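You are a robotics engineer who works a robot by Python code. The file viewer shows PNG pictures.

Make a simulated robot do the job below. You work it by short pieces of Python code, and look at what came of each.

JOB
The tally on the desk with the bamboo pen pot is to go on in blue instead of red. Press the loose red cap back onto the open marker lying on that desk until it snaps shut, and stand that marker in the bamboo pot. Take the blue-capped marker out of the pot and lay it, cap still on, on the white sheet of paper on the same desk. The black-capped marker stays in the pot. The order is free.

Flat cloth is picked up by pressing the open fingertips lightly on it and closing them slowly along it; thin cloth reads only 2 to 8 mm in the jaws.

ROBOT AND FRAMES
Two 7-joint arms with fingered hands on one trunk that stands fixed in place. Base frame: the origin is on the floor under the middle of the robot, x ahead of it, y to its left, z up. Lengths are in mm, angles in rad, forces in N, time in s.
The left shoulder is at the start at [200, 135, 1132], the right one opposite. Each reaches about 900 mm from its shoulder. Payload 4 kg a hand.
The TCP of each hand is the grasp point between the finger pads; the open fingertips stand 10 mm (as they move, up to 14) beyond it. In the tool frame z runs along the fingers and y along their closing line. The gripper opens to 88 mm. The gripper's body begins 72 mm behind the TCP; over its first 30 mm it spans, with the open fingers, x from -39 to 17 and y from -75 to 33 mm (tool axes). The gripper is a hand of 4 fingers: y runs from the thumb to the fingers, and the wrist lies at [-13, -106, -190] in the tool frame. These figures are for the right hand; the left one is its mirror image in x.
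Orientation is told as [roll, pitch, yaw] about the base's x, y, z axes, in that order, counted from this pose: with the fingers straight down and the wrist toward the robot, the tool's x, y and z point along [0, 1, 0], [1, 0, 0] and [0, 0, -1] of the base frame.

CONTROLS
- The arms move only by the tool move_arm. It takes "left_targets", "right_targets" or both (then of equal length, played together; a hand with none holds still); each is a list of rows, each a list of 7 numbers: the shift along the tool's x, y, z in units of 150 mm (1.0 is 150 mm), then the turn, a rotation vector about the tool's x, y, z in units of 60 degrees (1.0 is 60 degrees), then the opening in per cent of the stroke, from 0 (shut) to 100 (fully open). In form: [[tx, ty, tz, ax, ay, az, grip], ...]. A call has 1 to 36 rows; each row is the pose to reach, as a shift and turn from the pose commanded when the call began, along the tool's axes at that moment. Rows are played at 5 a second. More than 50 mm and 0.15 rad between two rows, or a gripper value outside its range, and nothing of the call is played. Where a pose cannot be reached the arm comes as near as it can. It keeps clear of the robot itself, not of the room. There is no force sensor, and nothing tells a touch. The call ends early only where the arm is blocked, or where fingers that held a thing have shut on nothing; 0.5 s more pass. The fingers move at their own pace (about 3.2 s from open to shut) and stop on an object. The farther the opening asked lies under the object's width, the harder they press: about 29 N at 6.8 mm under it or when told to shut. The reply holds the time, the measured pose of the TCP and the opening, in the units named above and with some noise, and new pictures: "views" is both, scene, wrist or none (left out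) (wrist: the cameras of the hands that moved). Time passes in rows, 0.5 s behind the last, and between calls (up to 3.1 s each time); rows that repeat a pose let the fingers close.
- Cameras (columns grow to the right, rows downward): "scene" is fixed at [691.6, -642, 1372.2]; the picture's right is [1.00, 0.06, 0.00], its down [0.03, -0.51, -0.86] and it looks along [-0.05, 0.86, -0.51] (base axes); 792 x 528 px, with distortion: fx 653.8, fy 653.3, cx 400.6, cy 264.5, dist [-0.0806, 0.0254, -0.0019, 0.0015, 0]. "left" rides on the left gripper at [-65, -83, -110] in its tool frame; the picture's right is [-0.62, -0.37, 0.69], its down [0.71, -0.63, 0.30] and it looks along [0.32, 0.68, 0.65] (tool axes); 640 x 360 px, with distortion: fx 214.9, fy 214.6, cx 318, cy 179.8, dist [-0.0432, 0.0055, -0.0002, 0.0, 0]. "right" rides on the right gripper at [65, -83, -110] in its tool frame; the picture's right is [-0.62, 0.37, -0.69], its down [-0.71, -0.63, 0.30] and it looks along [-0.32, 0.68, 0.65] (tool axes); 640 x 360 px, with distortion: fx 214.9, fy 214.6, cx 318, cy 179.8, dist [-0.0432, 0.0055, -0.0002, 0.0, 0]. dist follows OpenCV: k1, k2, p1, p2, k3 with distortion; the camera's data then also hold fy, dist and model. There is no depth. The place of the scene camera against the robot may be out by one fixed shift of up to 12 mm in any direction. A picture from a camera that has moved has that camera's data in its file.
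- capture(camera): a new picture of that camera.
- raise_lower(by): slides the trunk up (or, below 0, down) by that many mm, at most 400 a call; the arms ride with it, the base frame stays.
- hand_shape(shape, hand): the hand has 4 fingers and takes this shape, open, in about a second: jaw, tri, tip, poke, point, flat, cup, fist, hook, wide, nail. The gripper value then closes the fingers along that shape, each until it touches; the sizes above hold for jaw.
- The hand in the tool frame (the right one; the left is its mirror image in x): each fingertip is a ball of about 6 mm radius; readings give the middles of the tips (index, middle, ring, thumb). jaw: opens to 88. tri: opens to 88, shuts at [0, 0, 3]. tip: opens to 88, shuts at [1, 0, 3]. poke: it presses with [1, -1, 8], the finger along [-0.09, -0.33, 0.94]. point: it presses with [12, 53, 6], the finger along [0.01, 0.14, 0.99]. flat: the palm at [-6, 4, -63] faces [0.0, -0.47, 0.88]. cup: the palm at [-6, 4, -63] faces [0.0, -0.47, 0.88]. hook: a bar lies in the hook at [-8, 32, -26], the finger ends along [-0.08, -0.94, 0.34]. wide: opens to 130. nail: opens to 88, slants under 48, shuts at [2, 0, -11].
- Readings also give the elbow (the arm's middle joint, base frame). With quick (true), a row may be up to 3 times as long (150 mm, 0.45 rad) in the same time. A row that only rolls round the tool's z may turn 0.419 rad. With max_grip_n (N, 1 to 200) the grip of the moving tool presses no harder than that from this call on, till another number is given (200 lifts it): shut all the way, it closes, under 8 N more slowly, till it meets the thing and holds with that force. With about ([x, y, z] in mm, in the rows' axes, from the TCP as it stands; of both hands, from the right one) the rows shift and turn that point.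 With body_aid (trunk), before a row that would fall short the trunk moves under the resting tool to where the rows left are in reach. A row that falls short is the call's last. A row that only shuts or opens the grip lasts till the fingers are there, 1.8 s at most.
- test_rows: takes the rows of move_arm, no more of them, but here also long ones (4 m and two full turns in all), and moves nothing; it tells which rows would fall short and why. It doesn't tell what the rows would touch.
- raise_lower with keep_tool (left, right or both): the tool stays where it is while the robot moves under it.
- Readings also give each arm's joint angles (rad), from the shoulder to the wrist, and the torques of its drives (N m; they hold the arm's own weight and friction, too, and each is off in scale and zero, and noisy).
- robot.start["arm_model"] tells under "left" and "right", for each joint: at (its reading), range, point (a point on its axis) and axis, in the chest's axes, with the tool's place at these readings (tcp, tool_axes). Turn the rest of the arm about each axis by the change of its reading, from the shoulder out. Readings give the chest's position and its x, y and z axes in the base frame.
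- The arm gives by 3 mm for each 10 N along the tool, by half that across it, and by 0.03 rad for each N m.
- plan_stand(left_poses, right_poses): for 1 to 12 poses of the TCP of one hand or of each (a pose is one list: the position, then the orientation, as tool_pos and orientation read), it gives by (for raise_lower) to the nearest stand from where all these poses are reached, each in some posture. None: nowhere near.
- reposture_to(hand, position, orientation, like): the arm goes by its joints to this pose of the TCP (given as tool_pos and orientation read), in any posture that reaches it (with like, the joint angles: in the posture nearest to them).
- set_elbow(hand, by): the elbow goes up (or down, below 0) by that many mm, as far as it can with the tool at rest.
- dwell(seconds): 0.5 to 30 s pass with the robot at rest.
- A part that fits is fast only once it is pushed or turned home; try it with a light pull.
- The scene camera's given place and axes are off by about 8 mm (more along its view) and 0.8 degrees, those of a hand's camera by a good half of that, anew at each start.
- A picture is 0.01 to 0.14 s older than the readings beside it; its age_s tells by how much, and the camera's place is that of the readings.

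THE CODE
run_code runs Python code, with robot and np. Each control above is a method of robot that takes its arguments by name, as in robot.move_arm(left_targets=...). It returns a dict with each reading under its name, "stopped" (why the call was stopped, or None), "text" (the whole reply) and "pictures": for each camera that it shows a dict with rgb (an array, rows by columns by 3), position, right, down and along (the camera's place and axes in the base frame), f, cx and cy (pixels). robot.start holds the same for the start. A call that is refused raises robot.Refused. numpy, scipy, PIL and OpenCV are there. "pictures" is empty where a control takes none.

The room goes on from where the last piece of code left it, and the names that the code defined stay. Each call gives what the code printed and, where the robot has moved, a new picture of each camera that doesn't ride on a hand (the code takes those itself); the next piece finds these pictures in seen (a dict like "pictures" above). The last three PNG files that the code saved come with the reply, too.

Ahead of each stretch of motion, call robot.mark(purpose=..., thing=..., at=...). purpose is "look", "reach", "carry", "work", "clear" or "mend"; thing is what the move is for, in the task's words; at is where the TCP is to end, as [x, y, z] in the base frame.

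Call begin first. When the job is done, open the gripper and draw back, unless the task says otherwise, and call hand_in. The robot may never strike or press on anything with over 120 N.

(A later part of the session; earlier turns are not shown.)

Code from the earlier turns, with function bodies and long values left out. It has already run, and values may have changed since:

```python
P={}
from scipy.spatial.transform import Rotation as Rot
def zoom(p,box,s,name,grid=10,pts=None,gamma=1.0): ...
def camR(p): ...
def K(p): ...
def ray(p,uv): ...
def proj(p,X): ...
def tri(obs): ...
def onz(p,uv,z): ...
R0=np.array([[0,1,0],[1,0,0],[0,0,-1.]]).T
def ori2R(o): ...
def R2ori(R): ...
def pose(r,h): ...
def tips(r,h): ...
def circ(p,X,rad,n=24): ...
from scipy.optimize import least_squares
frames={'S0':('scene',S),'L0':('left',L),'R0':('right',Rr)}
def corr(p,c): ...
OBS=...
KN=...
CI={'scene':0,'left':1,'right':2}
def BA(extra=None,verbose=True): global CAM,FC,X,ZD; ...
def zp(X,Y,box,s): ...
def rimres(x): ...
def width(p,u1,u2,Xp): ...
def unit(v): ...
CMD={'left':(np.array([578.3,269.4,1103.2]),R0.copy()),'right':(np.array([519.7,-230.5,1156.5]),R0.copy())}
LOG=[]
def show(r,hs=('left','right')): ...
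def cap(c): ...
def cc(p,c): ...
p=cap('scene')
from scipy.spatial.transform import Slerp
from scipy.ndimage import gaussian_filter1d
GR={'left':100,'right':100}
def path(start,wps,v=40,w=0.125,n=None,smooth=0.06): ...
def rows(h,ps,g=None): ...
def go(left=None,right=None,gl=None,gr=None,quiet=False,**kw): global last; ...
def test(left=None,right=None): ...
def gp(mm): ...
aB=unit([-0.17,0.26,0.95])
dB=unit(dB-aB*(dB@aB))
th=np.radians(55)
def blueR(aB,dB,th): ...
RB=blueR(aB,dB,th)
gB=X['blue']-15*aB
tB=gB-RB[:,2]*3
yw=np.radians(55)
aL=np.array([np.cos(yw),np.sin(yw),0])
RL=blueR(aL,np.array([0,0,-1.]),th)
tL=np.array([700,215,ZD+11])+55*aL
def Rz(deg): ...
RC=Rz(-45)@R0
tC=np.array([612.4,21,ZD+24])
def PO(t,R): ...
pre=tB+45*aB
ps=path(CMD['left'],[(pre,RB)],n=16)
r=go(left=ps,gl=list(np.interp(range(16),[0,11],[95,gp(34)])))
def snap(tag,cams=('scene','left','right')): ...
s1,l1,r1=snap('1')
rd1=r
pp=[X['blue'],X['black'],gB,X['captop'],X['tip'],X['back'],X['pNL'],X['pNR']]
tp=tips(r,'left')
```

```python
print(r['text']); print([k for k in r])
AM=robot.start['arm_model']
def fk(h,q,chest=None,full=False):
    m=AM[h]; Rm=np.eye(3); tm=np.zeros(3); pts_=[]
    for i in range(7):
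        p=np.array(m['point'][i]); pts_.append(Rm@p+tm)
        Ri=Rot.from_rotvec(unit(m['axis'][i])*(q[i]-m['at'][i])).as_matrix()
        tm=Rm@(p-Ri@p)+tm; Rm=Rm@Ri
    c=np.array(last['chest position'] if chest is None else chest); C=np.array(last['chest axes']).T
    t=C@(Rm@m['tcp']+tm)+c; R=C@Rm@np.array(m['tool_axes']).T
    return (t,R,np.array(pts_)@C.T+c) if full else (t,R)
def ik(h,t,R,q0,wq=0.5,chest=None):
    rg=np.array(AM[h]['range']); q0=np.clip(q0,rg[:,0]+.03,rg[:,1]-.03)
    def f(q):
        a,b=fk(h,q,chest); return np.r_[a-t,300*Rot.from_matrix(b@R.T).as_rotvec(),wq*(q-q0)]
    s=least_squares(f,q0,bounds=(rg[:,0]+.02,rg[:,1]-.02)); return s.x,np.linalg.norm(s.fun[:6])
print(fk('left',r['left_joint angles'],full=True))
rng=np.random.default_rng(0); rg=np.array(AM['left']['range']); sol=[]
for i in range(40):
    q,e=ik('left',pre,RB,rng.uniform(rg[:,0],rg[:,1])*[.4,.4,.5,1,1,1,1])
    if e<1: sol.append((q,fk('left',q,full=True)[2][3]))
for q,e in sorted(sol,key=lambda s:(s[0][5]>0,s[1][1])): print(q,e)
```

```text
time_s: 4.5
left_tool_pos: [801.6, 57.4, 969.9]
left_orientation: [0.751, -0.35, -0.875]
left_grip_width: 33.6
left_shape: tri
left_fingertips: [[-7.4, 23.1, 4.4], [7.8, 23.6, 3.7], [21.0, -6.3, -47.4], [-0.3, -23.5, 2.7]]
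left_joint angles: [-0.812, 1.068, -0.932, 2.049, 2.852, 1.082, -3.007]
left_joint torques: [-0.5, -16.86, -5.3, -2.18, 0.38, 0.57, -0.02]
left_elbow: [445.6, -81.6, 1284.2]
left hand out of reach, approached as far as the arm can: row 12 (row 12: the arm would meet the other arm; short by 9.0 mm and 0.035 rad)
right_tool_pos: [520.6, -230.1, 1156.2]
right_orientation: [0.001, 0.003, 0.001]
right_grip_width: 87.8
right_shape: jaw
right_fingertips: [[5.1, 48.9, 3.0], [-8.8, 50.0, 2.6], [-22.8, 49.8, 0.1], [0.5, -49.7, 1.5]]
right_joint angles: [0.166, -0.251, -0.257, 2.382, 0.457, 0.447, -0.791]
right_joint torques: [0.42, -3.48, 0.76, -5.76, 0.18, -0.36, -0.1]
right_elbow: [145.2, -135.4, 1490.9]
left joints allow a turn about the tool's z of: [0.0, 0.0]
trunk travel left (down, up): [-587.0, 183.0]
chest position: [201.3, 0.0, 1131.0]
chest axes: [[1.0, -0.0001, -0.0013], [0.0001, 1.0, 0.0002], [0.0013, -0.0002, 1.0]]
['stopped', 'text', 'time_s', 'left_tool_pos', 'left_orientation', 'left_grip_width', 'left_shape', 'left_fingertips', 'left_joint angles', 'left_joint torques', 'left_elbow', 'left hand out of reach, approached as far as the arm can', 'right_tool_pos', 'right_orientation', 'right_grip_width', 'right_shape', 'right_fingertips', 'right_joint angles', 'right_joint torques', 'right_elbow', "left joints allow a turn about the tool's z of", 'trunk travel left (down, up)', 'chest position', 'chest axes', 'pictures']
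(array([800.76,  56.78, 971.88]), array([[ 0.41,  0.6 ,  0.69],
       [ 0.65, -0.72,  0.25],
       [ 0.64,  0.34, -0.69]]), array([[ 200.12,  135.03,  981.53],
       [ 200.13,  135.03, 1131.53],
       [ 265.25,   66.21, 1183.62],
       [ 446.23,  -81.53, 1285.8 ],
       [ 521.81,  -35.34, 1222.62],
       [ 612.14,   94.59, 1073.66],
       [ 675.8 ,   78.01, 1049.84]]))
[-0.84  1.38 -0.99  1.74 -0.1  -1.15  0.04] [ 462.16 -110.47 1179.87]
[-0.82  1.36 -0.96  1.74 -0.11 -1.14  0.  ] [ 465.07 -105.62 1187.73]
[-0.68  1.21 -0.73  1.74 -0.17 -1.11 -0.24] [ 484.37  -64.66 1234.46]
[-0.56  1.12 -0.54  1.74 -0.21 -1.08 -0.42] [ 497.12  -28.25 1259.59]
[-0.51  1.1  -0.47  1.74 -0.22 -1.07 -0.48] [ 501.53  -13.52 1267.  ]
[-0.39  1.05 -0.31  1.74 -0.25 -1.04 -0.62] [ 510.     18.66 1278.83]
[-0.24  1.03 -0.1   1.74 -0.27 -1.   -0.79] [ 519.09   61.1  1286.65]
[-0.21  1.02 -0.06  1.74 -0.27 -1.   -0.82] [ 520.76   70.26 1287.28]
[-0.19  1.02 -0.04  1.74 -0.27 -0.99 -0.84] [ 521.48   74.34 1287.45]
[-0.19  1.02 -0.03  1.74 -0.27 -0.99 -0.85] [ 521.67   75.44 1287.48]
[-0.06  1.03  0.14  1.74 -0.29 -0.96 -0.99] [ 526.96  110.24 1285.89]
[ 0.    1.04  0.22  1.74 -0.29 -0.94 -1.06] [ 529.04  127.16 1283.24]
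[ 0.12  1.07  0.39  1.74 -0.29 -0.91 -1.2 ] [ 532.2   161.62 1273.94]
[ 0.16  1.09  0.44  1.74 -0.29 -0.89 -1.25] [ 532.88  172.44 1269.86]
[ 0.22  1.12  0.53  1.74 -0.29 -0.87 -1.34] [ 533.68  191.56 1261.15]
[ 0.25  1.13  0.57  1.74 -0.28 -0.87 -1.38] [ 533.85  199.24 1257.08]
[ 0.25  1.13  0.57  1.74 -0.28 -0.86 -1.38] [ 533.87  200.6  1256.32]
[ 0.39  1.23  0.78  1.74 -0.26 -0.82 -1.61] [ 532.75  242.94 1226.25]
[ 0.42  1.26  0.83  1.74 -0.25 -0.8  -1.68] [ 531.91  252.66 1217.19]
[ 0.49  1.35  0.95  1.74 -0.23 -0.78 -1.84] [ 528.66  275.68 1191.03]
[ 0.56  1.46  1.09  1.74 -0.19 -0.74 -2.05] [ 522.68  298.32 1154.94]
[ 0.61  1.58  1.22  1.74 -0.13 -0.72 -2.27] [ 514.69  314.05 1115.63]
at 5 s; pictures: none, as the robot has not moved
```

```python
qa=np.array(r['left_joint angles'])
pre2=tB+60*aB
qb,e=ik('left',pre2,RB,[-0.1,1.03,0.1,1.74,-0.29,-0.96,-0.99]);print(qb,e)
for s in np.linspace(0,1,11):
    t,R,J=fk('left',qa+(qb-qa)*s,full=True); print(round(s,1),t,'cam',t+R@[-65,-83,-110],'el',J[3])
def sim(h,q,ps,chest=None,every=1):
    for i,(t,R) in enumerate(ps):
        q,e=ik(h,t,R,q,chest=chest)
        if i%every==0 or i==len(ps)-1: print(t,q,round(e,1),fk(h,q,chest,full=True)[2][3])
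    return q
q=sim('left',qb,[(tB,RB),(tB+110*aB,RB)]+path((tB+110*aB,RB),[(tL+[0,0,60],RL)],n=6)+[(tL,RL)]+path((tL+[0,0,60],RL),[(tC+[0,0,60],RC)],n=4)+[(tC,RC),(tC+[0,0,100],RC),(tC+[0,0,200],RC),(np.array([886,-62,1000]),RC),(np.array([886,-62,885]),RC)])
```

```text
[-0.07  0.99  0.11  1.77 -0.29 -0.95 -0.95] 7.824649995999078e-05
0.0 [800.76  56.78 971.88] cam [648.78  47.38 977.09] el [ 446.23  -81.53 1285.8 ]
0.1 [758.11  60.1  893.04] cam [618.09  47.56 951.78] el [ 460.05  -64.72 1285.81]
0.2 [710.42  74.62 840.83] cam [593.67  52.78 936.26] el [ 472.47  -47.2  1286.07]
0.3 [673.38  98.51 812.25] cam [578.26  61.91 925.5 ] el [ 483.47  -29.08 1286.6 ]
0.4 [657.74 126.12 800.86] cam [573.07  73.38 916.03] el [ 493.04  -10.44 1287.42]
0.5 [667.67 149.09 800.48] cam [578.97  84.81 906.38] el [ 501.17    8.63 1288.55]
0.6 [700.77 158.59 807.77] cam [596.36  92.61 896.98] el [ 507.86   28.04 1290.  ]
0.7 [749.16 147.86 823.06] cam [624.13  92.34 890.14] el [ 513.11   47.71 1291.78]
0.8 [801.25 114.48 849.35] cam [658.36  80.23 889.66] el [ 516.91   67.55 1293.88]
0.9 [844.05  61.65 889.87] cam [692.14  55.32 899.68] el [ 519.26   87.5  1296.32]
1.0 [865.77  -2.04 945.36] cam [716.89  21.16 922.73] el [ 520.17  107.46 1299.08]
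[875.97 -17.64 888.33] [-0.1   1.14  0.11  1.64 -0.26 -0.98 -0.98] 0.0 [ 541.2    95.22 1247.04]
[857.27  10.97 992.88] [-0.04  0.86  0.11  1.84 -0.32 -0.91 -0.92] 0.0 [ 496.9   117.68 1338.62]
[843.32  38.59 973.68] [ 0.06  0.85  0.16  1.87 -0.44 -0.8  -0.75] 0.0 [ 494.21  146.85 1342.8 ]
[818.84  87.11 939.95] [ 0.29  0.87  0.3   1.85 -0.75 -0.59 -0.39] 0.0 [ 488.84  210.51 1336.97]
[794.34 135.64 906.22] [ 0.4   0.92  0.27  1.76 -1.33 -0.52  0.3 ] 0.0 [ 488.02  246.88 1320.9 ]
[769.85 184.16 872.49] [ 0.36  1.01  0.04  1.6  -1.75 -0.75  0.94] 0.0 [ 504.69  248.61 1291.51]
[745.36 232.68 838.77] [ 0.39  1.18 -0.1   1.35 -1.97 -1.04  1.36] 0.0 [ 520.18  269.27 1235.42]
[731.55 260.05 819.73] [ 0.42  1.3  -0.15  1.17 -2.05 -1.21  1.56] 0.0 [ 523.34  287.06 1192.1 ]
[731.55 260.05 759.73] [ 0.44  1.45 -0.14  1.04 -2.04 -1.19  1.54] 0.0 [ 526.4   292.36 1137.65]
[706.73 210.27 822.44] [ 0.36  1.15 -0.1   1.5  -1.96 -0.99  1.31] 0.0 [ 520.54  259.52 1245.92]
[671.91 140.41 826.24] [ 0.27  1.   -0.02  1.85 -1.7  -0.72  0.93] 0.0 [ 510.77  221.62 1296.61]
[637.1   70.55 830.04] [ 0.02  0.9  -0.09  2.11 -1.18 -0.66  0.45] 0.0 [ 505.24  143.18 1326.71]
[612.4   21.   832.73] [-0.24  0.86 -0.17  2.24 -0.81 -0.7   0.2 ] 0.0 [ 491.03   70.32 1337.56]
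[612.4   21.   772.73] [-0.25  1.05 -0.18  2.16 -0.72 -0.79  0.12] 0.0 [ 521.7    58.73 1279.97]
[612.4   21.   872.73] [-0.22  0.74 -0.15  2.28 -0.9  -0.63  0.28] 0.0 [ 464.97   81.5  1372.88]
[612.4   21.   972.73] [-0.19  0.44 -0.12  2.29 -1.31 -0.46  0.71] 0.0 [ 385.62  103.65 1441.16]
[ 886  -62 1000] [-0.43  1.08 -0.58  1.   -1.95 -0.86  1.92] 0.0 [ 510.02   14.71 1275.58]
[886 -62 885] [-0.39  1.24 -0.48  1.   -1.83 -0.72  1.75] 0.0 [ 531.64   16.69 1217.3 ]
at 5 s; pictures: none, as the robot has not moved
```

```python
from scipy.optimize import minimize
def traj(qm): return [fk('left',a+(b-a)*s) for a,b in((qa,qm),(qm,qb)) for s in np.linspace(0,1,7)]
def cost(qm):
    tr=traj(qm)
    return sum(np.sum((b[0]-a[0])**2)+(120*Rot.from_matrix(a[1].T@b[1]).magnitude())**2 for a,b in zip(tr,tr[1:]))+sum(max(0,940-t[2])**2 for t,R in tr)+1e5*(qm[5]+0.12)**2
s=minimize(cost,(qa+qb)/2,method='BFGS',options={'maxiter':40});qm=s.x;print(qm,s.fun)
for t,R in traj(qm): print(t,R2ori(R),t+R@[-65,-83,-110])
print(fk('left',qm,full=True)[2][3])
```

```text
[-0.8   0.78 -0.61  1.76  1.82 -0.12 -2.3 ] 17072.383262047744
[800.76  56.78 971.88] [ 0.75 -0.35 -0.87] [648.78  47.38 977.09]
[789.74  37.41 945.37] [ 0.6  -0.23 -0.81] [641.71  25.68 979.49]
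[777.95  24.31 930.9 ] [ 0.52 -0.09 -0.78] [637.07   7.34 986.39]
[769.85  17.74 928.96] [ 0.5   0.03 -0.75] [635.91  -8.02 996.85]
[768.69  16.22 939.83] [ 0.54  0.13 -0.71] [ 638.93  -21.04 1010.47]
[775.8   16.99 963.79] [ 0.64  0.18 -0.65] [ 646.54  -32.57 1027.43]
[ 790.32   16.88 1001.19] [ 0.78  0.18 -0.59] [ 658.72  -43.57 1048.55]
[ 790.32   16.88 1001.19] [ 0.78  0.18 -0.59] [ 658.72  -43.57 1048.55]
[797.37  57.15 979.12] [ 0.89  0.25 -0.56] [ 666.33  -10.29 1017.77]
[813.73  81.68 964.67] [ 0.99  0.25 -0.57] [678.12  17.16 990.39]
[835.46  86.84 953.37] [ 1.06  0.18 -0.65] [692.65  35.21 965.78]
[856.05  72.12 944.33] [ 1.08  0.06 -0.79] [706.83  41.38 944.65]
[868.23  40.37 940.17] [ 1.06 -0.1  -0.97] [716.34  35.56 929.25]
[865.77  -2.04 945.36] [ 1.01 -0.31 -1.17] [716.89  21.16 922.73]
[ 407.03  -48.74 1365.37]
at 5 s; pictures: none, as the robot has not moved
```

```python
tm,Rm=fk('left',qm)
robot.mark(purpose='mend',thing='blue-capped marker',at=[*map(float,pre2)])
def repo(h,t,R,q):
    global last
    r=robot.reposture_to(hand=h,position=[*map(float,t)],orientation=[*map(float,R2ori(R))],like=[*map(float,q)])
    CMD[h]=(np.array(t,float),R); last=r; LOG.append((dict(CMD),r)); show(r,[h]); return r
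r=repo('left',tm,Rm,qm); print(r['text'][:300])
qn=np.array(r['left_joint angles'])
if np.abs(qn-qm).max()<0.4:
    r=repo('left',pre2,RB,qb)
    s2,l2,r2=snap('2'); rd2=r; tp=tips(r,'left')
    zoom(l2,(0,0,640,360),2,'a.png',gamma=.7,grid=50,pts=np.vstack([proj(l2,pp)]))
    zoom(s2,(500,250,660,430),6,'b.png',gamma=.5,pts=np.vstack([circ(s2,x,6) for x in tp]+[proj(s2,pp)]))
    zoom(l2,(290,130,450,280),7,'c.png',gamma=.6,pts=np.vstack([circ(l2,x,6) for x in tp]+[proj(l2,pp)]))
```

```text
t 6.9 stopped None chest [201.3, 0.0, 1131.4]
left [ 791.2   17.3 1002. ] err [0.88 0.42 0.81] [0.08 0.06 0.  ] grip 33.6 [[-7.4, 23.1, 4.4], [7.8, 23.6, 3.7], [21.0, -6.3, -47.4], [-0.3, -23.5, 2.7]] 
   q [-0.759, 0.757, -0.543, 1.768, 1.742, -0.164, -2.25] tau [-0.76, -16.5, -3.12, -4.59, -0.14, -0.12, -0.01] elbow [409.7, -36.6, 1372.9]
time_s: 6.9
left_tool_pos: [791.2, 17.3, 1002.0]
left_orientation: [0.777, 0.183, -0.59]
left_grip_width: 33.6
left_shape: tri
left_fingertips: [[-7.4, 23.1, 4.4], [7.8, 23.6, 3.7], [21.0, -6.3, -47.4], [-0.3, -23.5, 2.7]]
left_joint angles: [-0.759, 0.757, -0.543, 1.768, 1.742, -0.164, -2.25]
left_
t 10.0 stopped None chest [201.4, 0.2, 1131.2]
left [864.   -0.3 944.3] err [-1.77  1.74 -1.06] [-0.02 -0.01  0.13] grip 33.6 [[-7.4, 23.1, 4.4], [7.8, 23.6, 3.7], [21.0, -6.3, -47.4], [-0.3, -23.5, 2.7]] 
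   q [-0.08, 0.983, 0.101, 1.777, -0.288, -0.958, -0.951] tau [-0.16, -19.04, 1.34, -4.15, -0.08, -0.78, 0.02] elbow [520.5, 107.3, 1300.5]
at 10 s; pictures: scene, a.png, b.png, c.png
```

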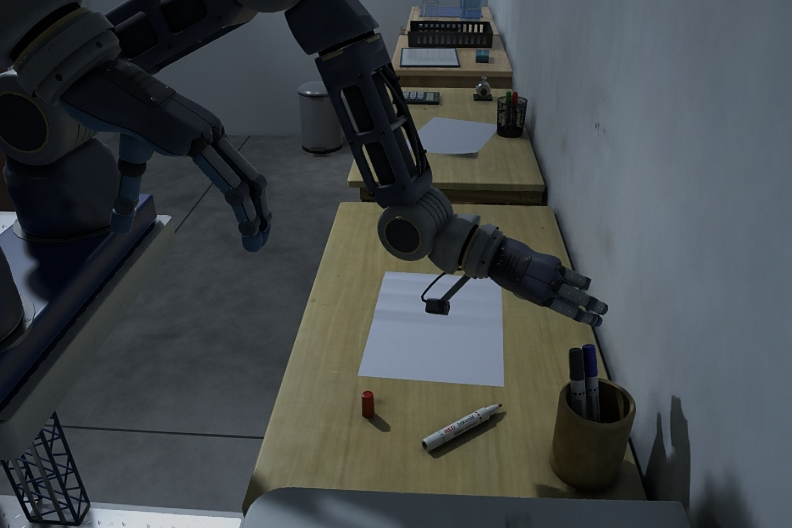

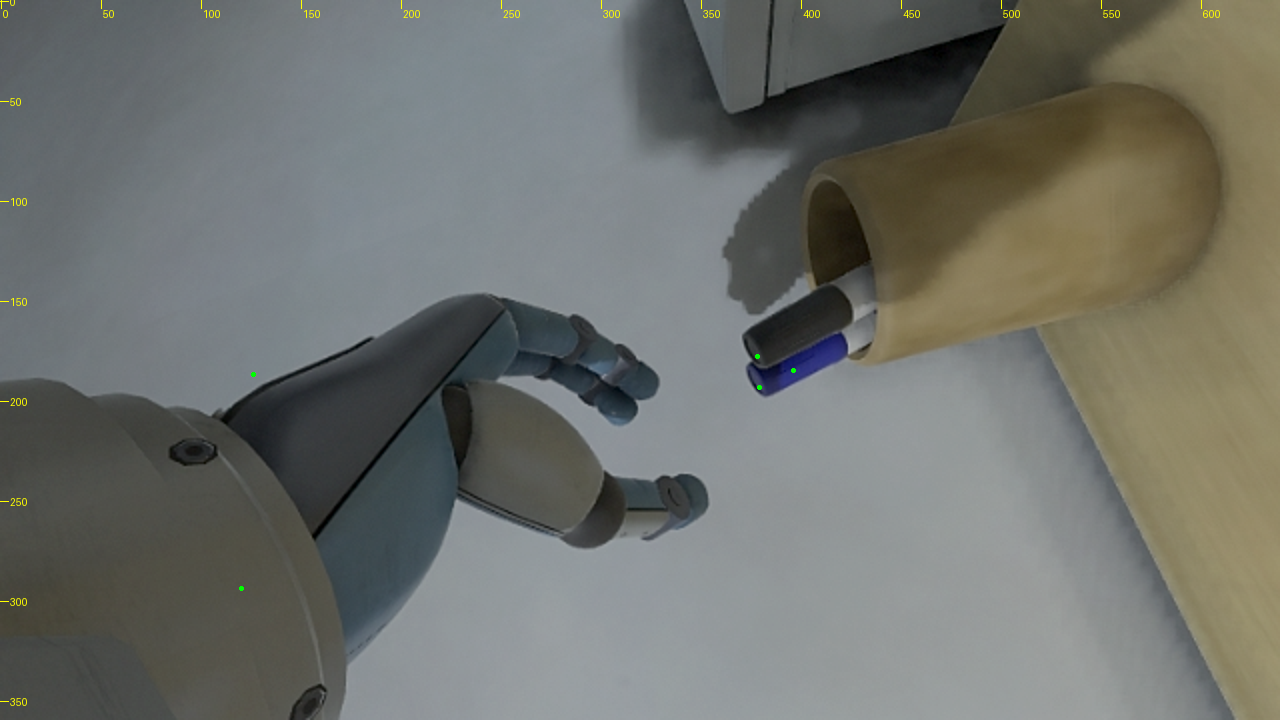

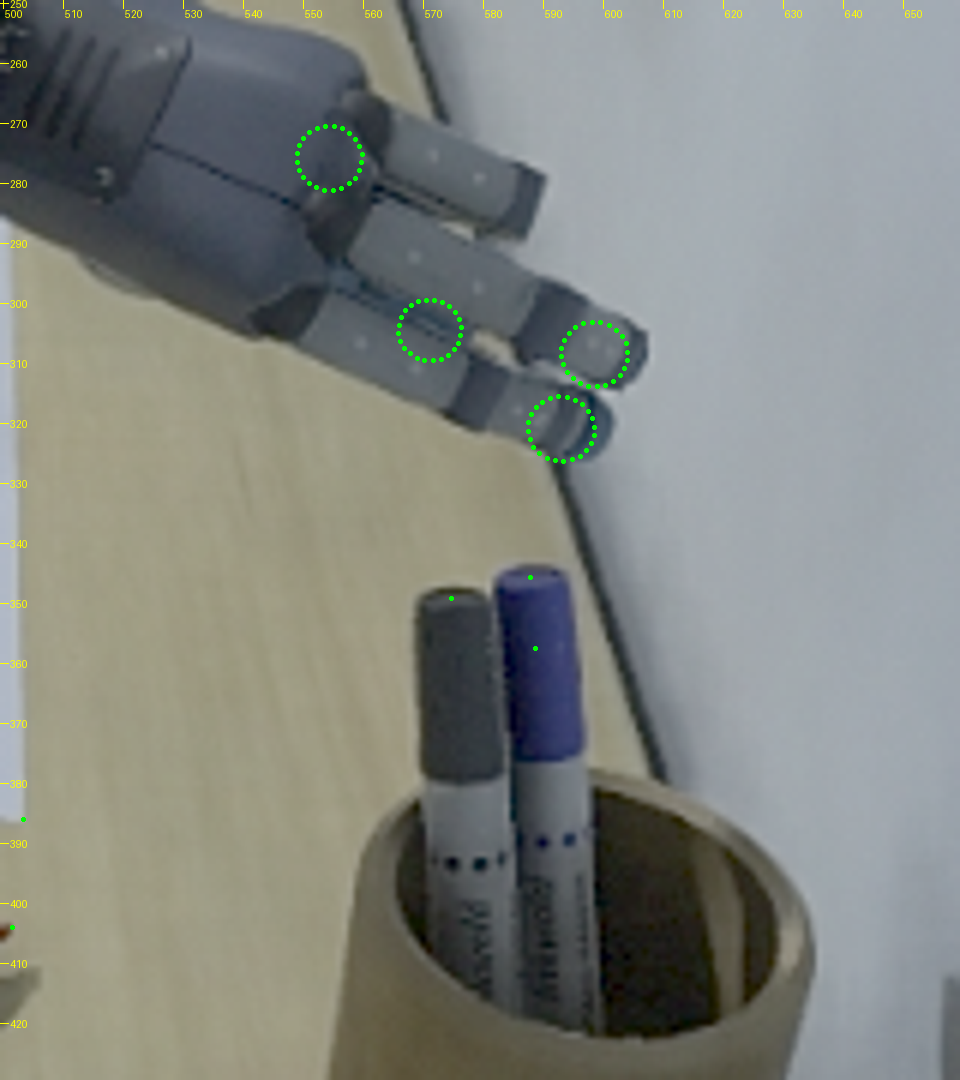

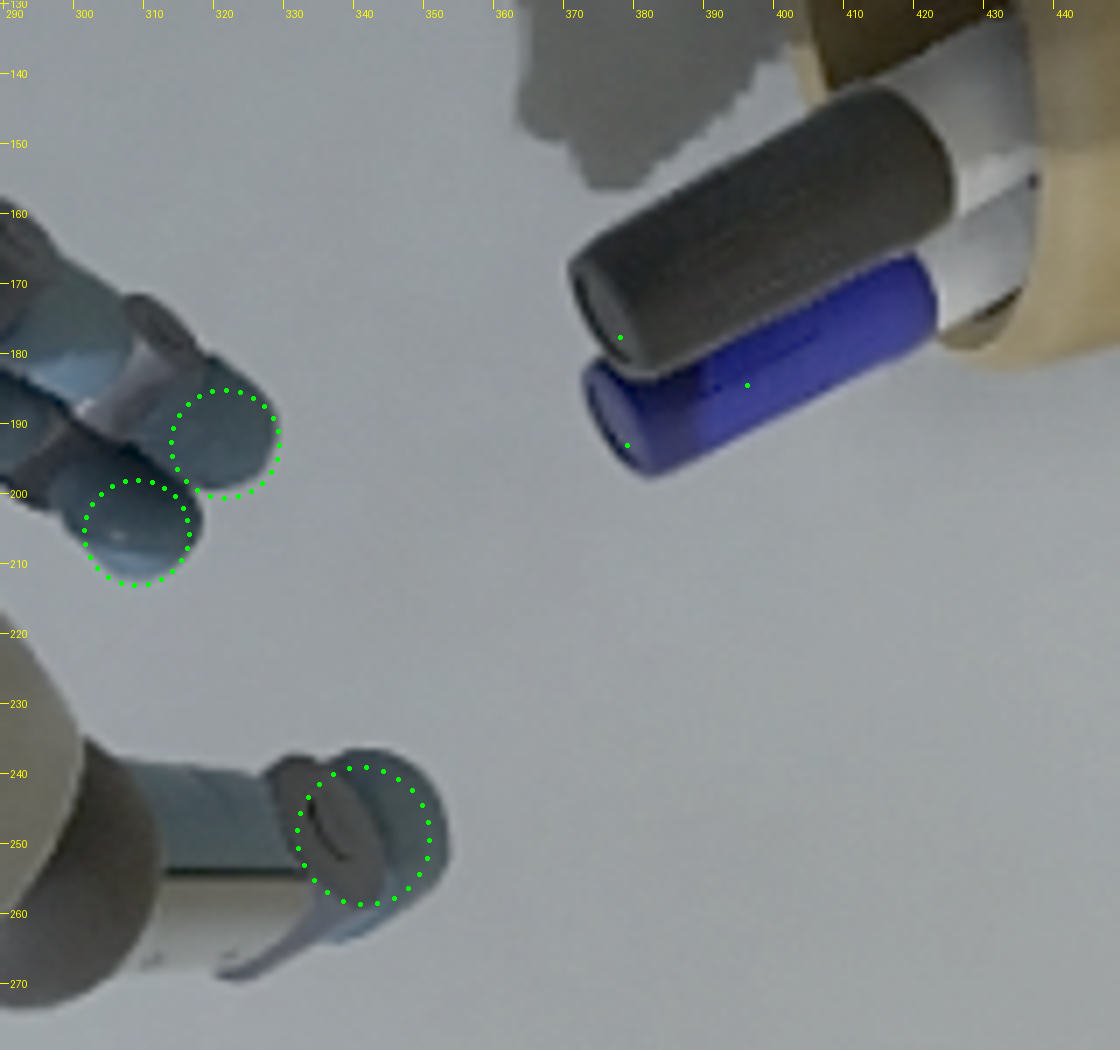

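```python
zoom(l1,(370,100,450,170),12,'a.png',gamma=.6)
zoom(l1,(570,130,640,270),8,'b.png',gamma=.7)
zoom(r2,(180,0,300,110),9,'c.png',gamma=.6,pts=np.vstack([circ(r2,x,6) for x in tp]))
for tag,rd in(('1',rd1),('2',rd2)):
  for h in('left','right'):
    t,R=pose(rd,h);p=P[h+tag]; print(h,R.T@(p['position']-t),(R.T@camR(p)).round(4).tolist())
```

```text
left [ -65.36  -81.25 -109.45] [[-0.6191, 0.7153, 0.3241], [-0.3699, -0.6296, 0.6832], [0.6927, 0.3031, 0.6544]]
right [  63.59  -84.17 -110.08] [[-0.6202, -0.7135, -0.326], [0.3661, -0.6309, 0.6841], [-0.6938, 0.305, 0.6524]]
left [ -64.87  -81.41 -108.96] [[-0.6183, 0.7163, 0.3234], [-0.3718, -0.6291, 0.6827], [0.6925, 0.3018, 0.6553]]
right [  63.49  -84.17 -110.08] [[-0.6202, -0.7135, -0.3261], [0.366, -0.6309, 0.6841], [-0.6938, 0.3049, 0.6524]]
at 10 s; pictures: a.png, b.png, c.png
```

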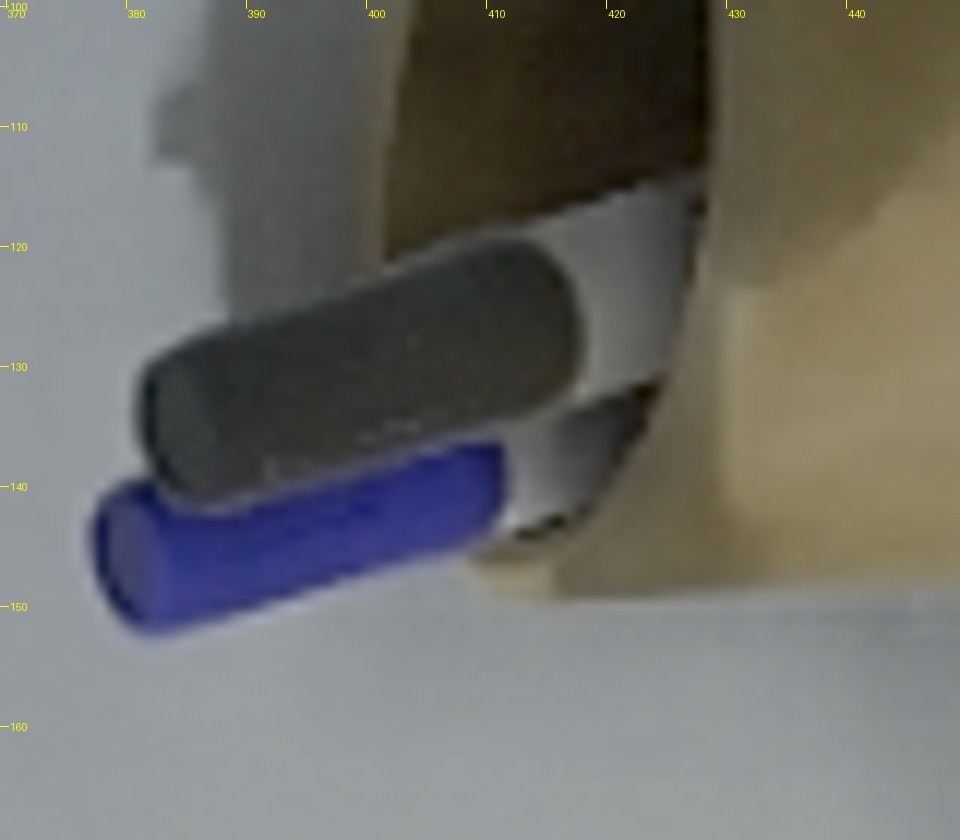

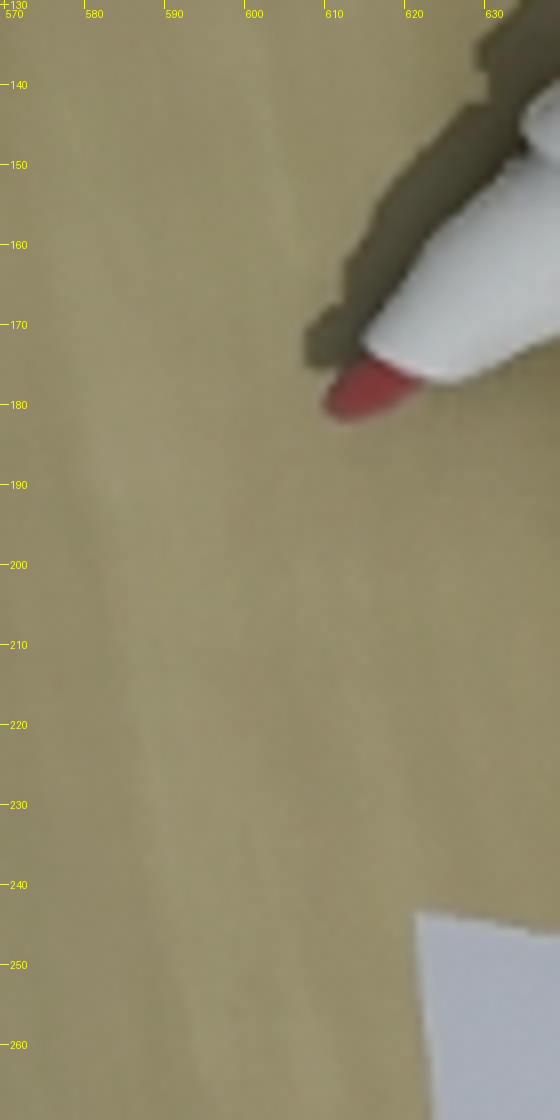

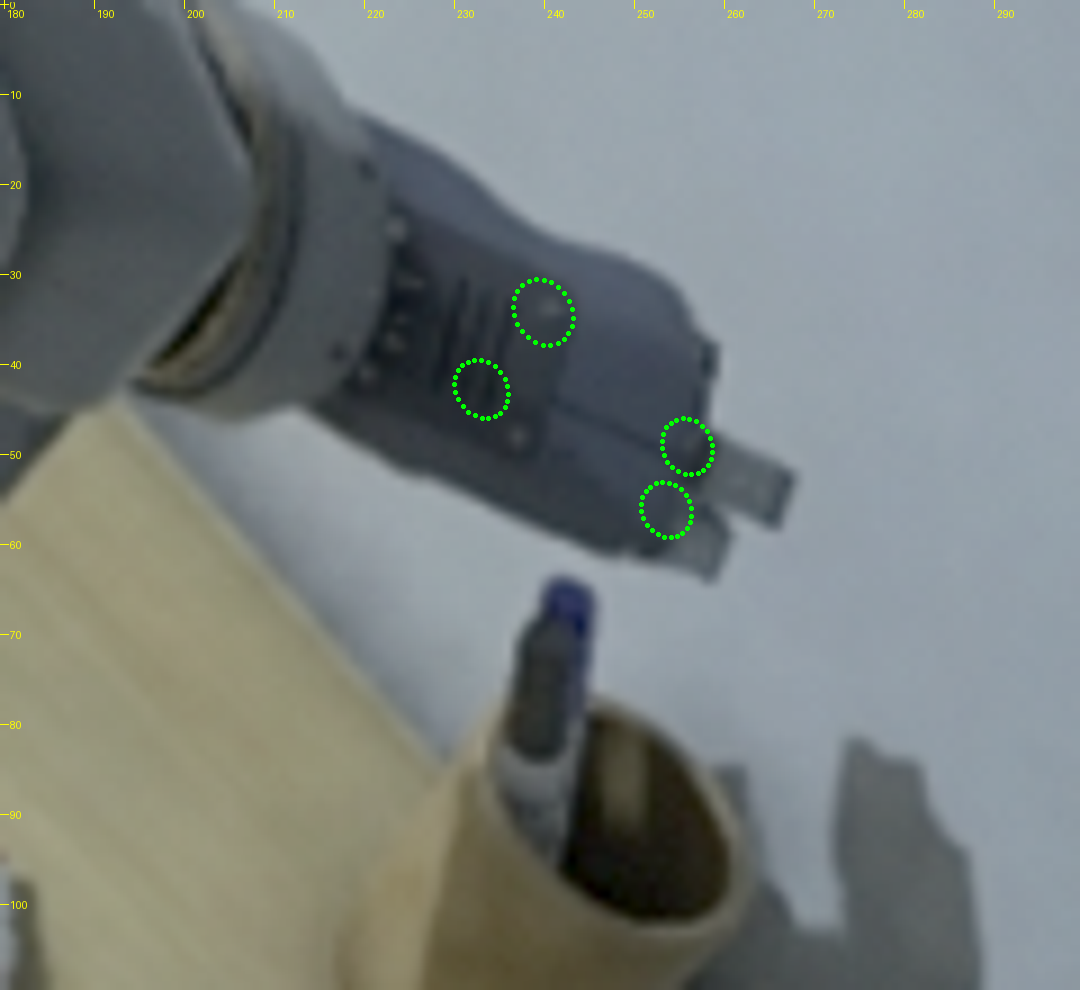

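```python
frames['L1']=('left',P['left1']);frames['L2']=('left',P['left2'])
OBS+=[('blue','L1',zp(130,557,(370,100),12),.6),('black','L1',zp(178,428,(370,100),12),.6),('tip','L1',zp(329,417,(570,130),8),1),('pNR','L1',zp(414,910,(570,130),8),.6),
('blue','L2',zp(615,425,(290,130),7),.6),('black','L2',zp(603,315,(290,130),7),.6),
('blueM','S0',zp(427,312,(530,330),7),1),('blueM','L0',zp(207,188,(400,0),6),1),('blueM','L2',zp(895,298,(290,130),7),1.2),('blueM','L1',zp(462,468,(370,100),12),1.2),
('blackM','S0',zp(330,338,(530,330),7),1),('blackM','L0',zp(266,172,(400,0),6),1),('blackM','R0',zp(1326,298,(50,40),7),1),('blackM','L2',zp(897,157,(290,130),7),1),('blackM','L1',zp(522,326,(370,100),12),1)]
t1=tips(rd1,'left');t2=tips(rd2,'left')
KN+=[('S0',t1[3],zp(191,196,(480,230),6),1),('S0',t1[0],zp(355,249,(480,230),6),1.2),('S0',t2[0],zp(577,427,(500,250),6),1.5)]
for f,tt in(('L1',t1),('L2',t2)):
    KN+=[(f,tt[0],(320.8,191),1.5),(f,tt[1],(310,204),1.5),(f,tt[3],(342.5,248),2)]
a4=lambda Xs,z:[(np.linalg.norm(Xs['pNL']-Xs['pNR'])-210)/1,(np.linalg.norm(Xs['pNR']-Xs['pFR'])-297)/1.5,(Xs['tip'][2]-z-8.2)/1,(Xs['back'][2]-z-8.2)/1]
BA(a4)
for f,Y,u,s in KN: print(f,proj(FC[f],Y)-u,end=';')
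print(unit(X['blue']-X['blueM']),unit(X['black']-X['blackM']))
```

```text
cost 20.870943392958065 186 desk 750.283676900912 1.0423988823823098
[[ 1.69  0.26 17.04  0.29 -0.01 -0.14]
 [ 0.44  0.55 -3.66  0.15  0.29  0.24]
 [-3.86 -3.3  -0.57  0.31 -0.62 -0.02]]
back [688.75 -40.79 758.48] [1.08 1.12 1.2 ] [('S0', [-0.1, -0.1]), ('L0', [0.1, 0.4]), ('R0', [0.6, -0.0])]
black [858.47 -21.68 902.04] [1.05 0.6  0.6 ] [('S0', [-0.0, 0.0]), ('L0', [0.3, 0.1]), ('R0', [0.4, -0.2]), ('L1', [0.1, -0.1]), ('L2', [-0.0, 0.1])]
blackM [863.62 -32.17 868.6 ] [1.29 0.79 0.86] [('S0', [0.1, -0.1]), ('L0', [0.1, -0.2]), ('R0', [-0.1, -0.5]), ('L2', [0.2, 0.2]), ('L1', [0.0, -0.4])]
blue [874.71 -14.57 902.01] [1.09 0.6  0.61] [('S0', [-0.2, 0.4]), ('L0', [-0.1, 0.0]), ('R0', [0.1, -0.1]), ('L1', [-0.0, 0.3]), ('L2', [-0.1, -0.1])]
blueM [881.36 -23.39 867.73] [1.38 0.9  0.94] [('S0', [0.0, -0.2]), ('L0', [-0.1, 0.1]), ('L2', [0.1, -0.8]), ('L1', [-0.3, 0.8])]
capbot [611.99  19.88 749.99] [1.05 1.17 1.15] [('S0', [0.2, -0.9]), ('L0', [0.2, -0.2]), ('R0', [0.1, 0.5])]
captop [611.57  19.99 785.64] [0.99 1.08 1.34] [('S0', [0.0, -0.1]), ('L0', [0.1, 0.1]), ('R0', [0.1, -0.0])]
knot [623.53  45.72 750.45] [1.07 1.15 1.14] [('S0', [-0.2, 0.2]), ('L0', [-0.5, 0.0]), ('R0', [-0.1, 0.6])]
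pFL [605.25 391.17 751.05] [1.36 1.67 1.23] [('S0', [-0.1, 0.4]), ('L0', [-0.3, 0.1])]
pFR [814.68 381.6  750.76] [1.52 1.4  1.14] [('S0', [-0.0, 0.0]), ('L0', [-0.2, 0.0])]
pNL [588.33  98.44 750.27] [0.95 1.05 1.09] [('S0', [-0.1, -0.0]), ('L0', [0.1, -0.3]), ('R0', [-0.2, -0.1])]
pNR [797.29  85.7  750.74] [1.06 0.84 1.05] [('S0', [0.2, 0.1]), ('L0', [0.0, -0.0]), ('R0', [-0.1, -0.0]), ('L1', [0.0, 0.0])]
tip [791.15  40.16 758.57] [1.16 0.9  1.2 ] [('S0', [0.6, -0.4]), ('L0', [0.2, -0.1]), ('R0', [0.2, 0.3]), ('L1', [0.4, 0.1])]
L0 [-0.02  0.6 ];L0 [ 0.08 -0.92];L0 [0.59 0.58];L0 [-0.18 -3.09];R0 [-0.98  0.68];R0 [ 0.15 -0.57];R0 [-0.51  0.51];R0 [-0.   -2.98];S0 [1.14 0.79];S0 [-0.52  1.05];S0 [ 0.6  -1.19];S0 [-0.72 -1.03];S0 [ 0.4  -0.19];S0 [-0.87  0.23];S0 [-1.83  0.38];L1 [0.93 1.04];L1 [-0.85  0.57];L1 [-1.33 -0.93];L2 [1.05 0.88];L2 [-0.76  0.49];L2 [-1.03 -0.93];[-0.18  0.25  0.95] [-0.15  0.3   0.94]
at 10 s; pictures: none, as the robot has not moved
```

```python
CMD['left']=(pose(rd2,'left')[0],RB)
gB=X['blue']-16*aB+0.3*dB; tB=gB-RB[:,2]*3.3
ps=path(CMD['left'],[(tB,RB)],n=5)
test(left=ps+[(tB+110*aB,RB)])
robot.mark(purpose='reach',thing='blue-capped marker',at=[*map(float,tB)])
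r=go(left=ps,gl=gp(30))
s3,l3,r3=snap('3'); rd3=r; tp=tips(r,'left'); pp=[X['blue'],X['black'],gB]
t,R=pose(r,'left');print(R.T@(gB-t))
zoom(s3,(520,290,660,430),7,'b.png',gamma=.5,pts=np.vstack([circ(s3,x,6) for x in tp]+[proj(s3,pp)]))
zoom(l3,(270,150,410,280),7,'c.png',gamma=.6,pts=np.vstack([circ(l3,x,6) for x in tp]+[proj(l3,pp)]))
```

```text
every row is in reach
left fingertips at the last pose, as now bent (base frame): [[867.0, -15.0, 993.0], [872.0, -8.0, 1006.0], [824.0, 14.0, 1033.0], [851.0, 29.0, 985.0]]
t 11.5 stopped None chest [201.4, 0.1, 1131.2]
left [877.  -19.9 890.9] err [ 2.08 -0.68  2.42] [ 0.05 -0.04  0.21] grip 29.2 [[-7.6, 21.4, 3.7], [8.7, 21.1, 3.0], [20.2, -6.4, -45.9], [0.1, -22.3, 2.0]] 
   q [-0.119, 1.138, 0.098, 1.648, -0.253, -0.984, -0.976] tau [-0.29, -20.83, 1.28, -3.43, -0.03, -0.76, -0.01] elbow [539.9, 91.6, 1249.7]
[-2.45 -2.11  2.89]
at 11 s; pictures: scene, b.png, c.png
```

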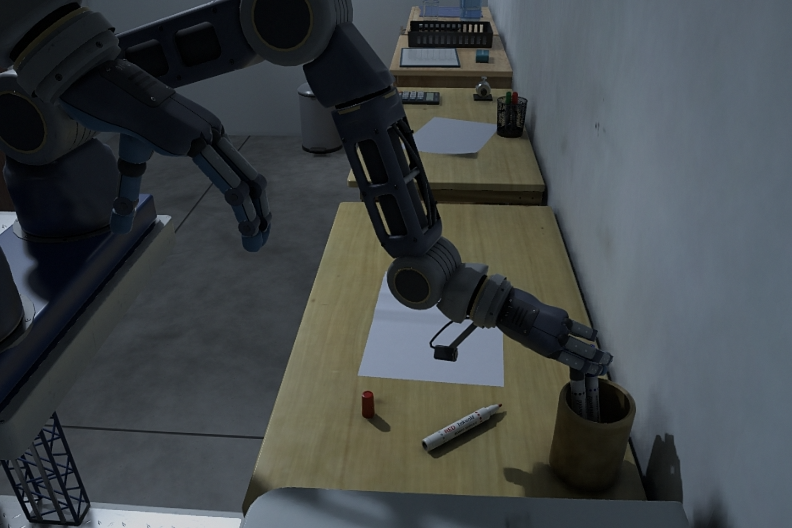

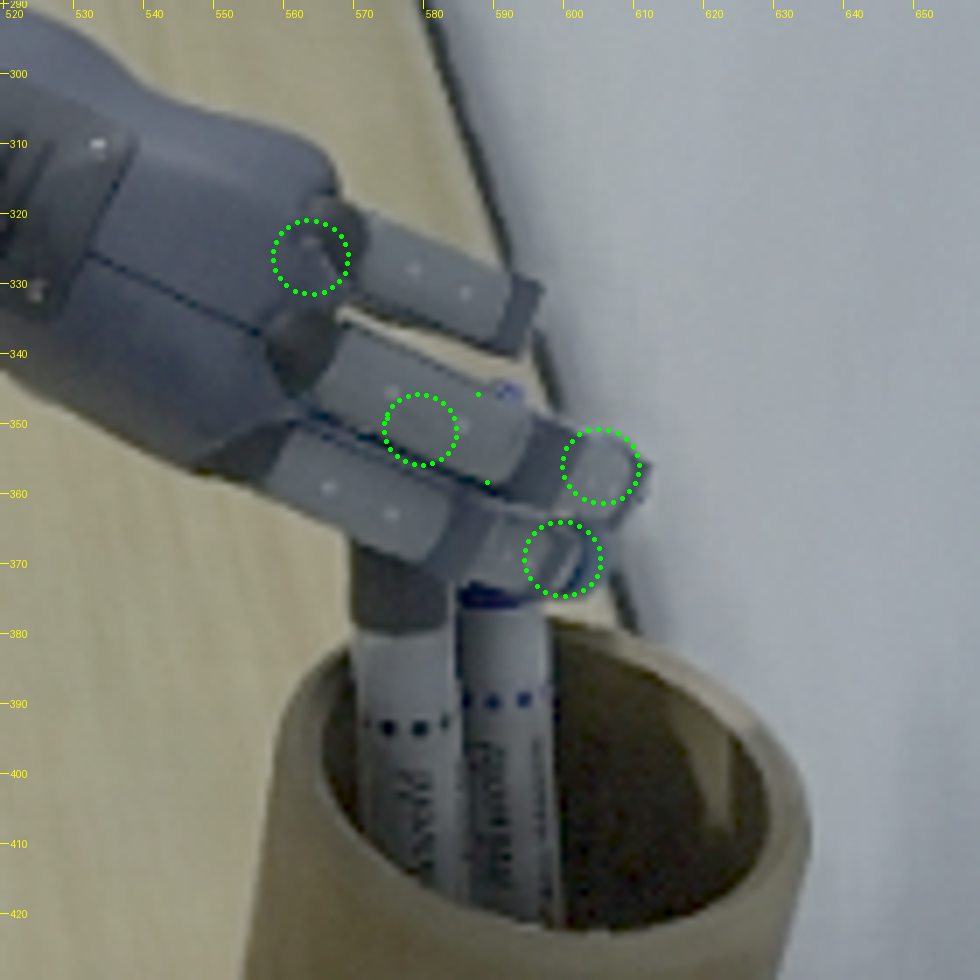

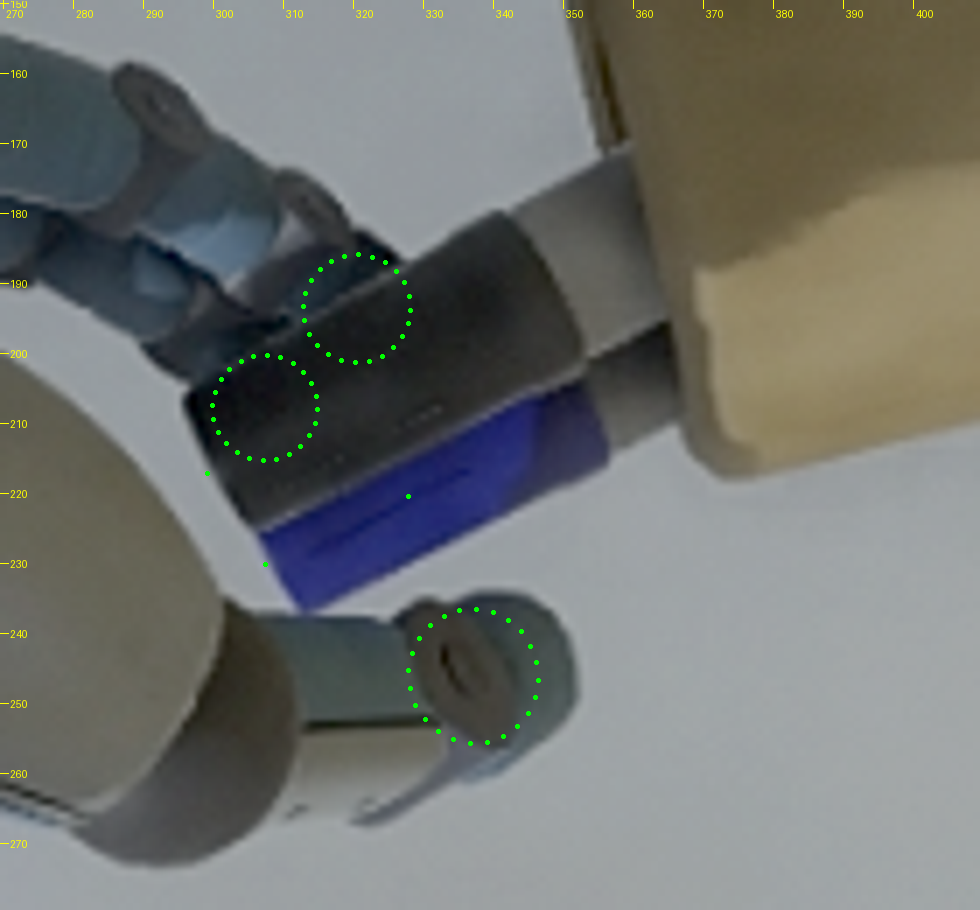

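```python
CT={'left':np.array([-65,-83,-110.]),'right':np.array([65,-83,-110.])}
print('cam tcp',P['left3']['position']-RB@CT['left'],P['left2']['position']-RB@CT['left'],tB,pre2)
CMD['left']=(tB+(pre2-pose(rd2,'left')[0]),RB)
tg=tB+RB@[0,0.5,0.3]
r=go(left=[(tg,RB)]*2,gl=[gp(24),0],max_grip_n=12)
s4,l4,r4=snap('4'); rd4=r; tp=tips(r,'left')
zoom(s4,(520,290,660,430),7,'b.png',gamma=.5,pts=np.vstack([circ(s4,x,6) for x in tp]+[proj(s4,pp)]))
zoom(l4,(270,150,410,280),7,'c.png',gamma=.6,pts=np.vstack([circ(l4,x,6) for x in tp]+[proj(l4,pp)]))
print(r['text'])
```

```text
cam tcp [877.28 -21.1  889.33] [865.48  -1.8  944.33] [874.92 -19.22 888.48] [865.77  -2.04 945.36]
t 13.7 stopped None chest [201.4, 0.1, 1131.2]
left [875.7 -18.2 888.7] err [0.34 1.4  0.22] [0.08 0.03 0.13] grip 12.2 [[-8.1, 10.3, 2.3], [7.7, 5.4, 3.4], [21.3, -6.0, -50.8], [-1.0, -13.2, 2.1]] 
   q [-0.117, 1.138, 0.096, 1.653, -0.255, -0.99, -0.976] tau [0.01, -20.49, 1.04, -3.65, 0.03, -0.7, -0.01] elbow [539.9, 91.6, 1249.7]
time_s: 13.7
left_tool_pos: [875.7, -18.2, 888.7]
left_orientation: [1.014, -0.31, -1.164]
left_grip_width: 12.2
left_shape: tri
left_fingertips: [[-8.1, 10.3, 2.3], [7.7, 5.4, 3.4], [21.3, -6.0, -50.8], [-1.0, -13.2, 2.1]]
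left_joint angles: [-0.117, 1.138, 0.096, 1.653, -0.255, -0.99, -0.976]
left_joint torques: [0.01, -20.49, 1.04, -3.65, 0.03, -0.7, -0.01]
left_elbow: [539.9, 91.6, 1249.7]
right_tool_pos: [520.6, -230.0, 1156.2]
right_orientation: [0.001, 0.003, 0.001]
right_grip_width: 87.8
right_shape: jaw
right_fingertips: [[5.1, 48.9, 3.0], [-8.8, 50.0, 2.6], [-22.8, 49.8, 0.1], [0.5, -49.7, 1.5]]
right_joint angles: [0.164, -0.251, -0.257, 2.384, 0.457, 0.447, -0.792]
right_joint torques: [0.46, -3.57, 0.68, -5.79, 0.18, -0.34, -0.1]
right_elbow: [144.0, -132.8, 1488.0]
left joints allow a turn about the tool's z of: [1.047, -6.109]
trunk travel left (down, up): [-587.0, 183.0]
chest position: [201.4, 0.1, 1131.2]
chest axes: [[1.0, 0.0, -0.0014], [0.0, 1.0, 0.0002], [0.0014, -0.0002, 1.0]]
at 14 s; pictures: scene, b.png, c.png
```

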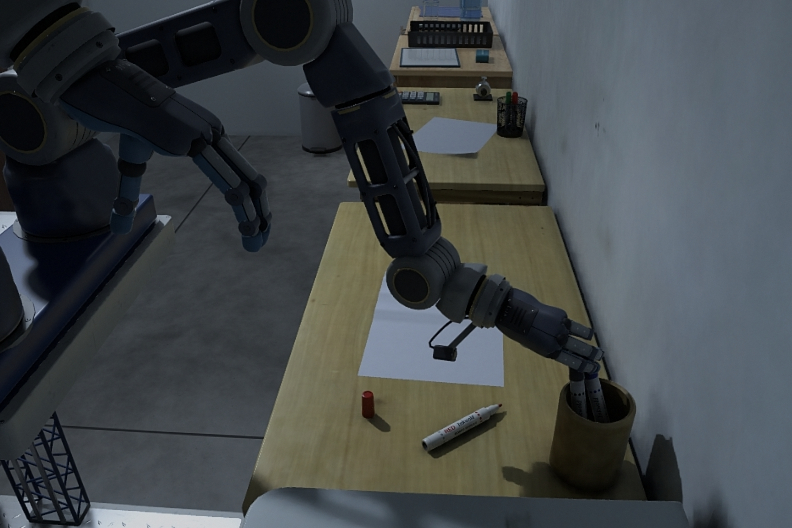

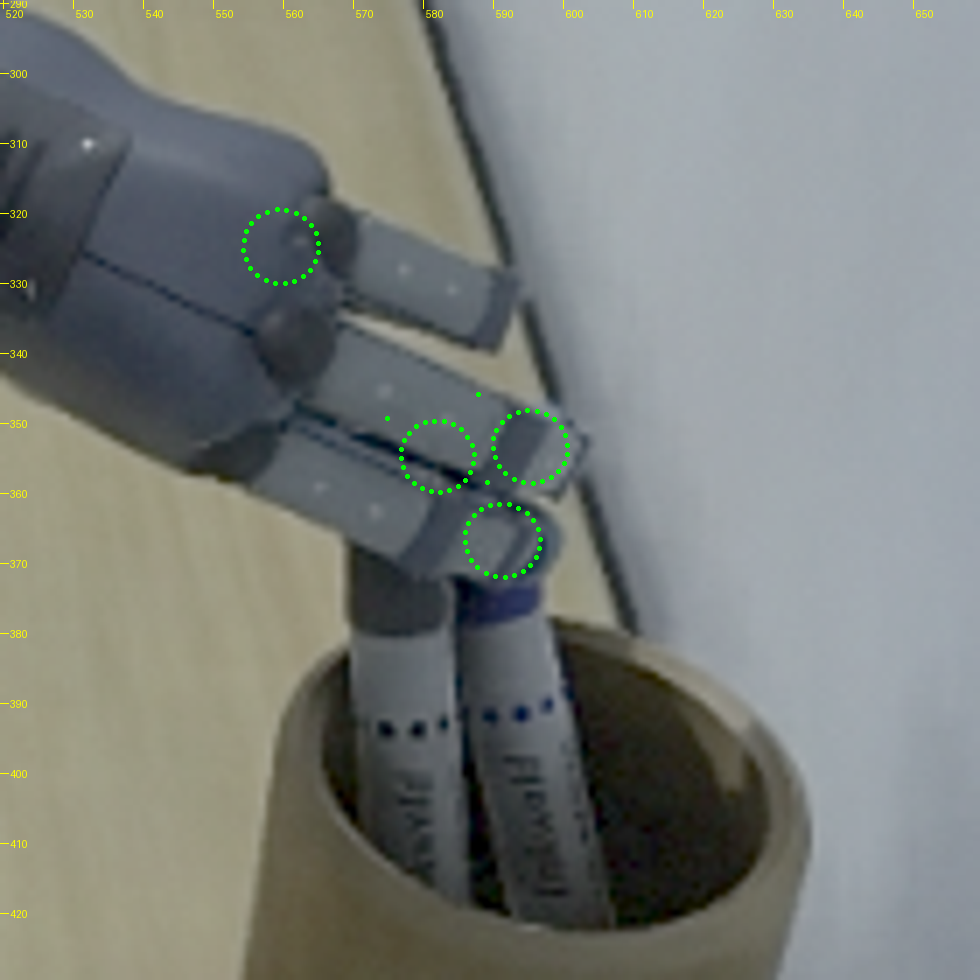

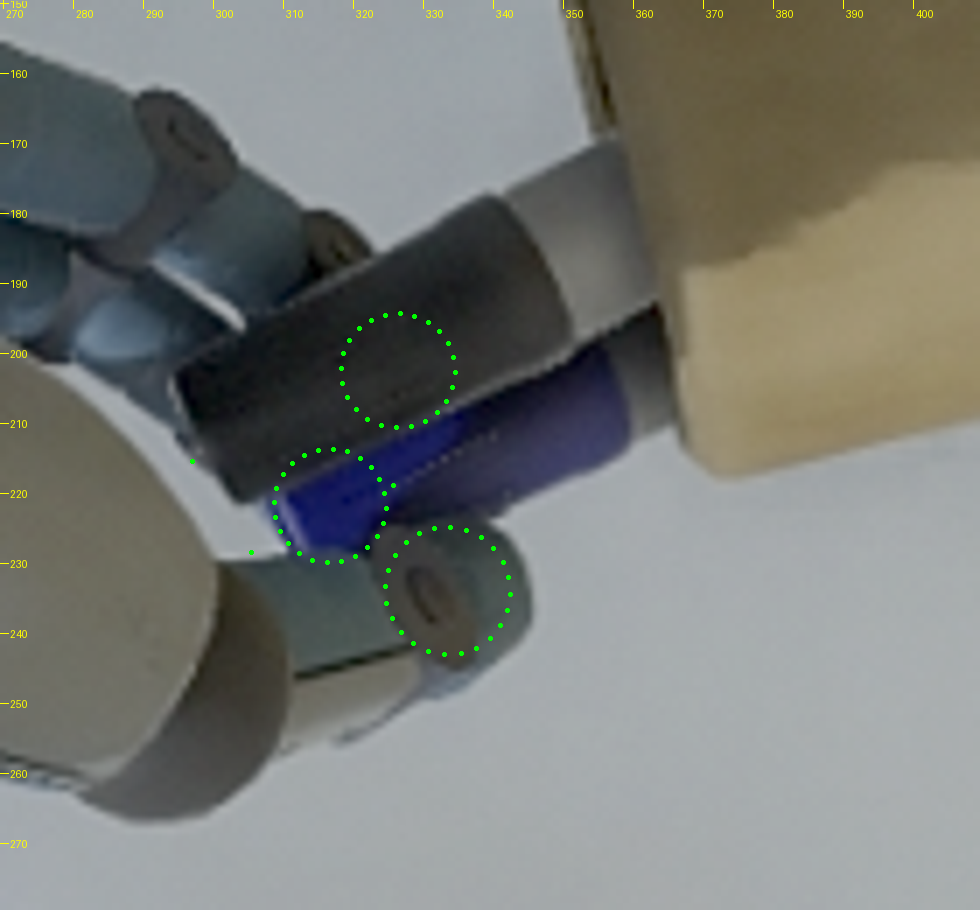

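```python
def plane(p,u1,u2):
    o,d1=ray(p,u1);_,d2=ray(p,u2);return o,unit(np.cross(d1,d2))
def line(pls,near):
    N=np.array([n for o,n in pls]);a=np.linalg.svd(N)[2][-1]
    A=np.vstack([N,a]);b=np.r_[[n@o for o,n in pls],a@near]
    return np.linalg.lstsq(A,b,rcond=None)[0],a*np.sign(a[2])
c_,a_=line([plane(s4,zp(499,605,(520,290),7),zp(561,915,(520,290),7)),plane(l4,zp(285,522,(270,150),7),zp(605,400,(270,150),7))],gB)
print(c_,a_,RB.T@(c_-CMD['left'][0]),RB.T@a_,'bottom',c_-125*a_)
s5,l5,r5=snap('5')
zoom(s5,(520,290,660,430),7,'b.png',gamma=.5)
zoom(l5,(280,170,380,260),10,'c.png',gamma=.5)
zoom(r5,(200,30,290,130),9,'a.png',gamma=.5)
```

```text
[875.69 -18.76 886.25] [-0.28  0.19  0.94] [-1.3  -1.29  1.56] [ 0.74  0.02 -0.68] bottom [910.99 -42.64 768.74]
at 14 s; pictures: b.png, c.png, a.png
```

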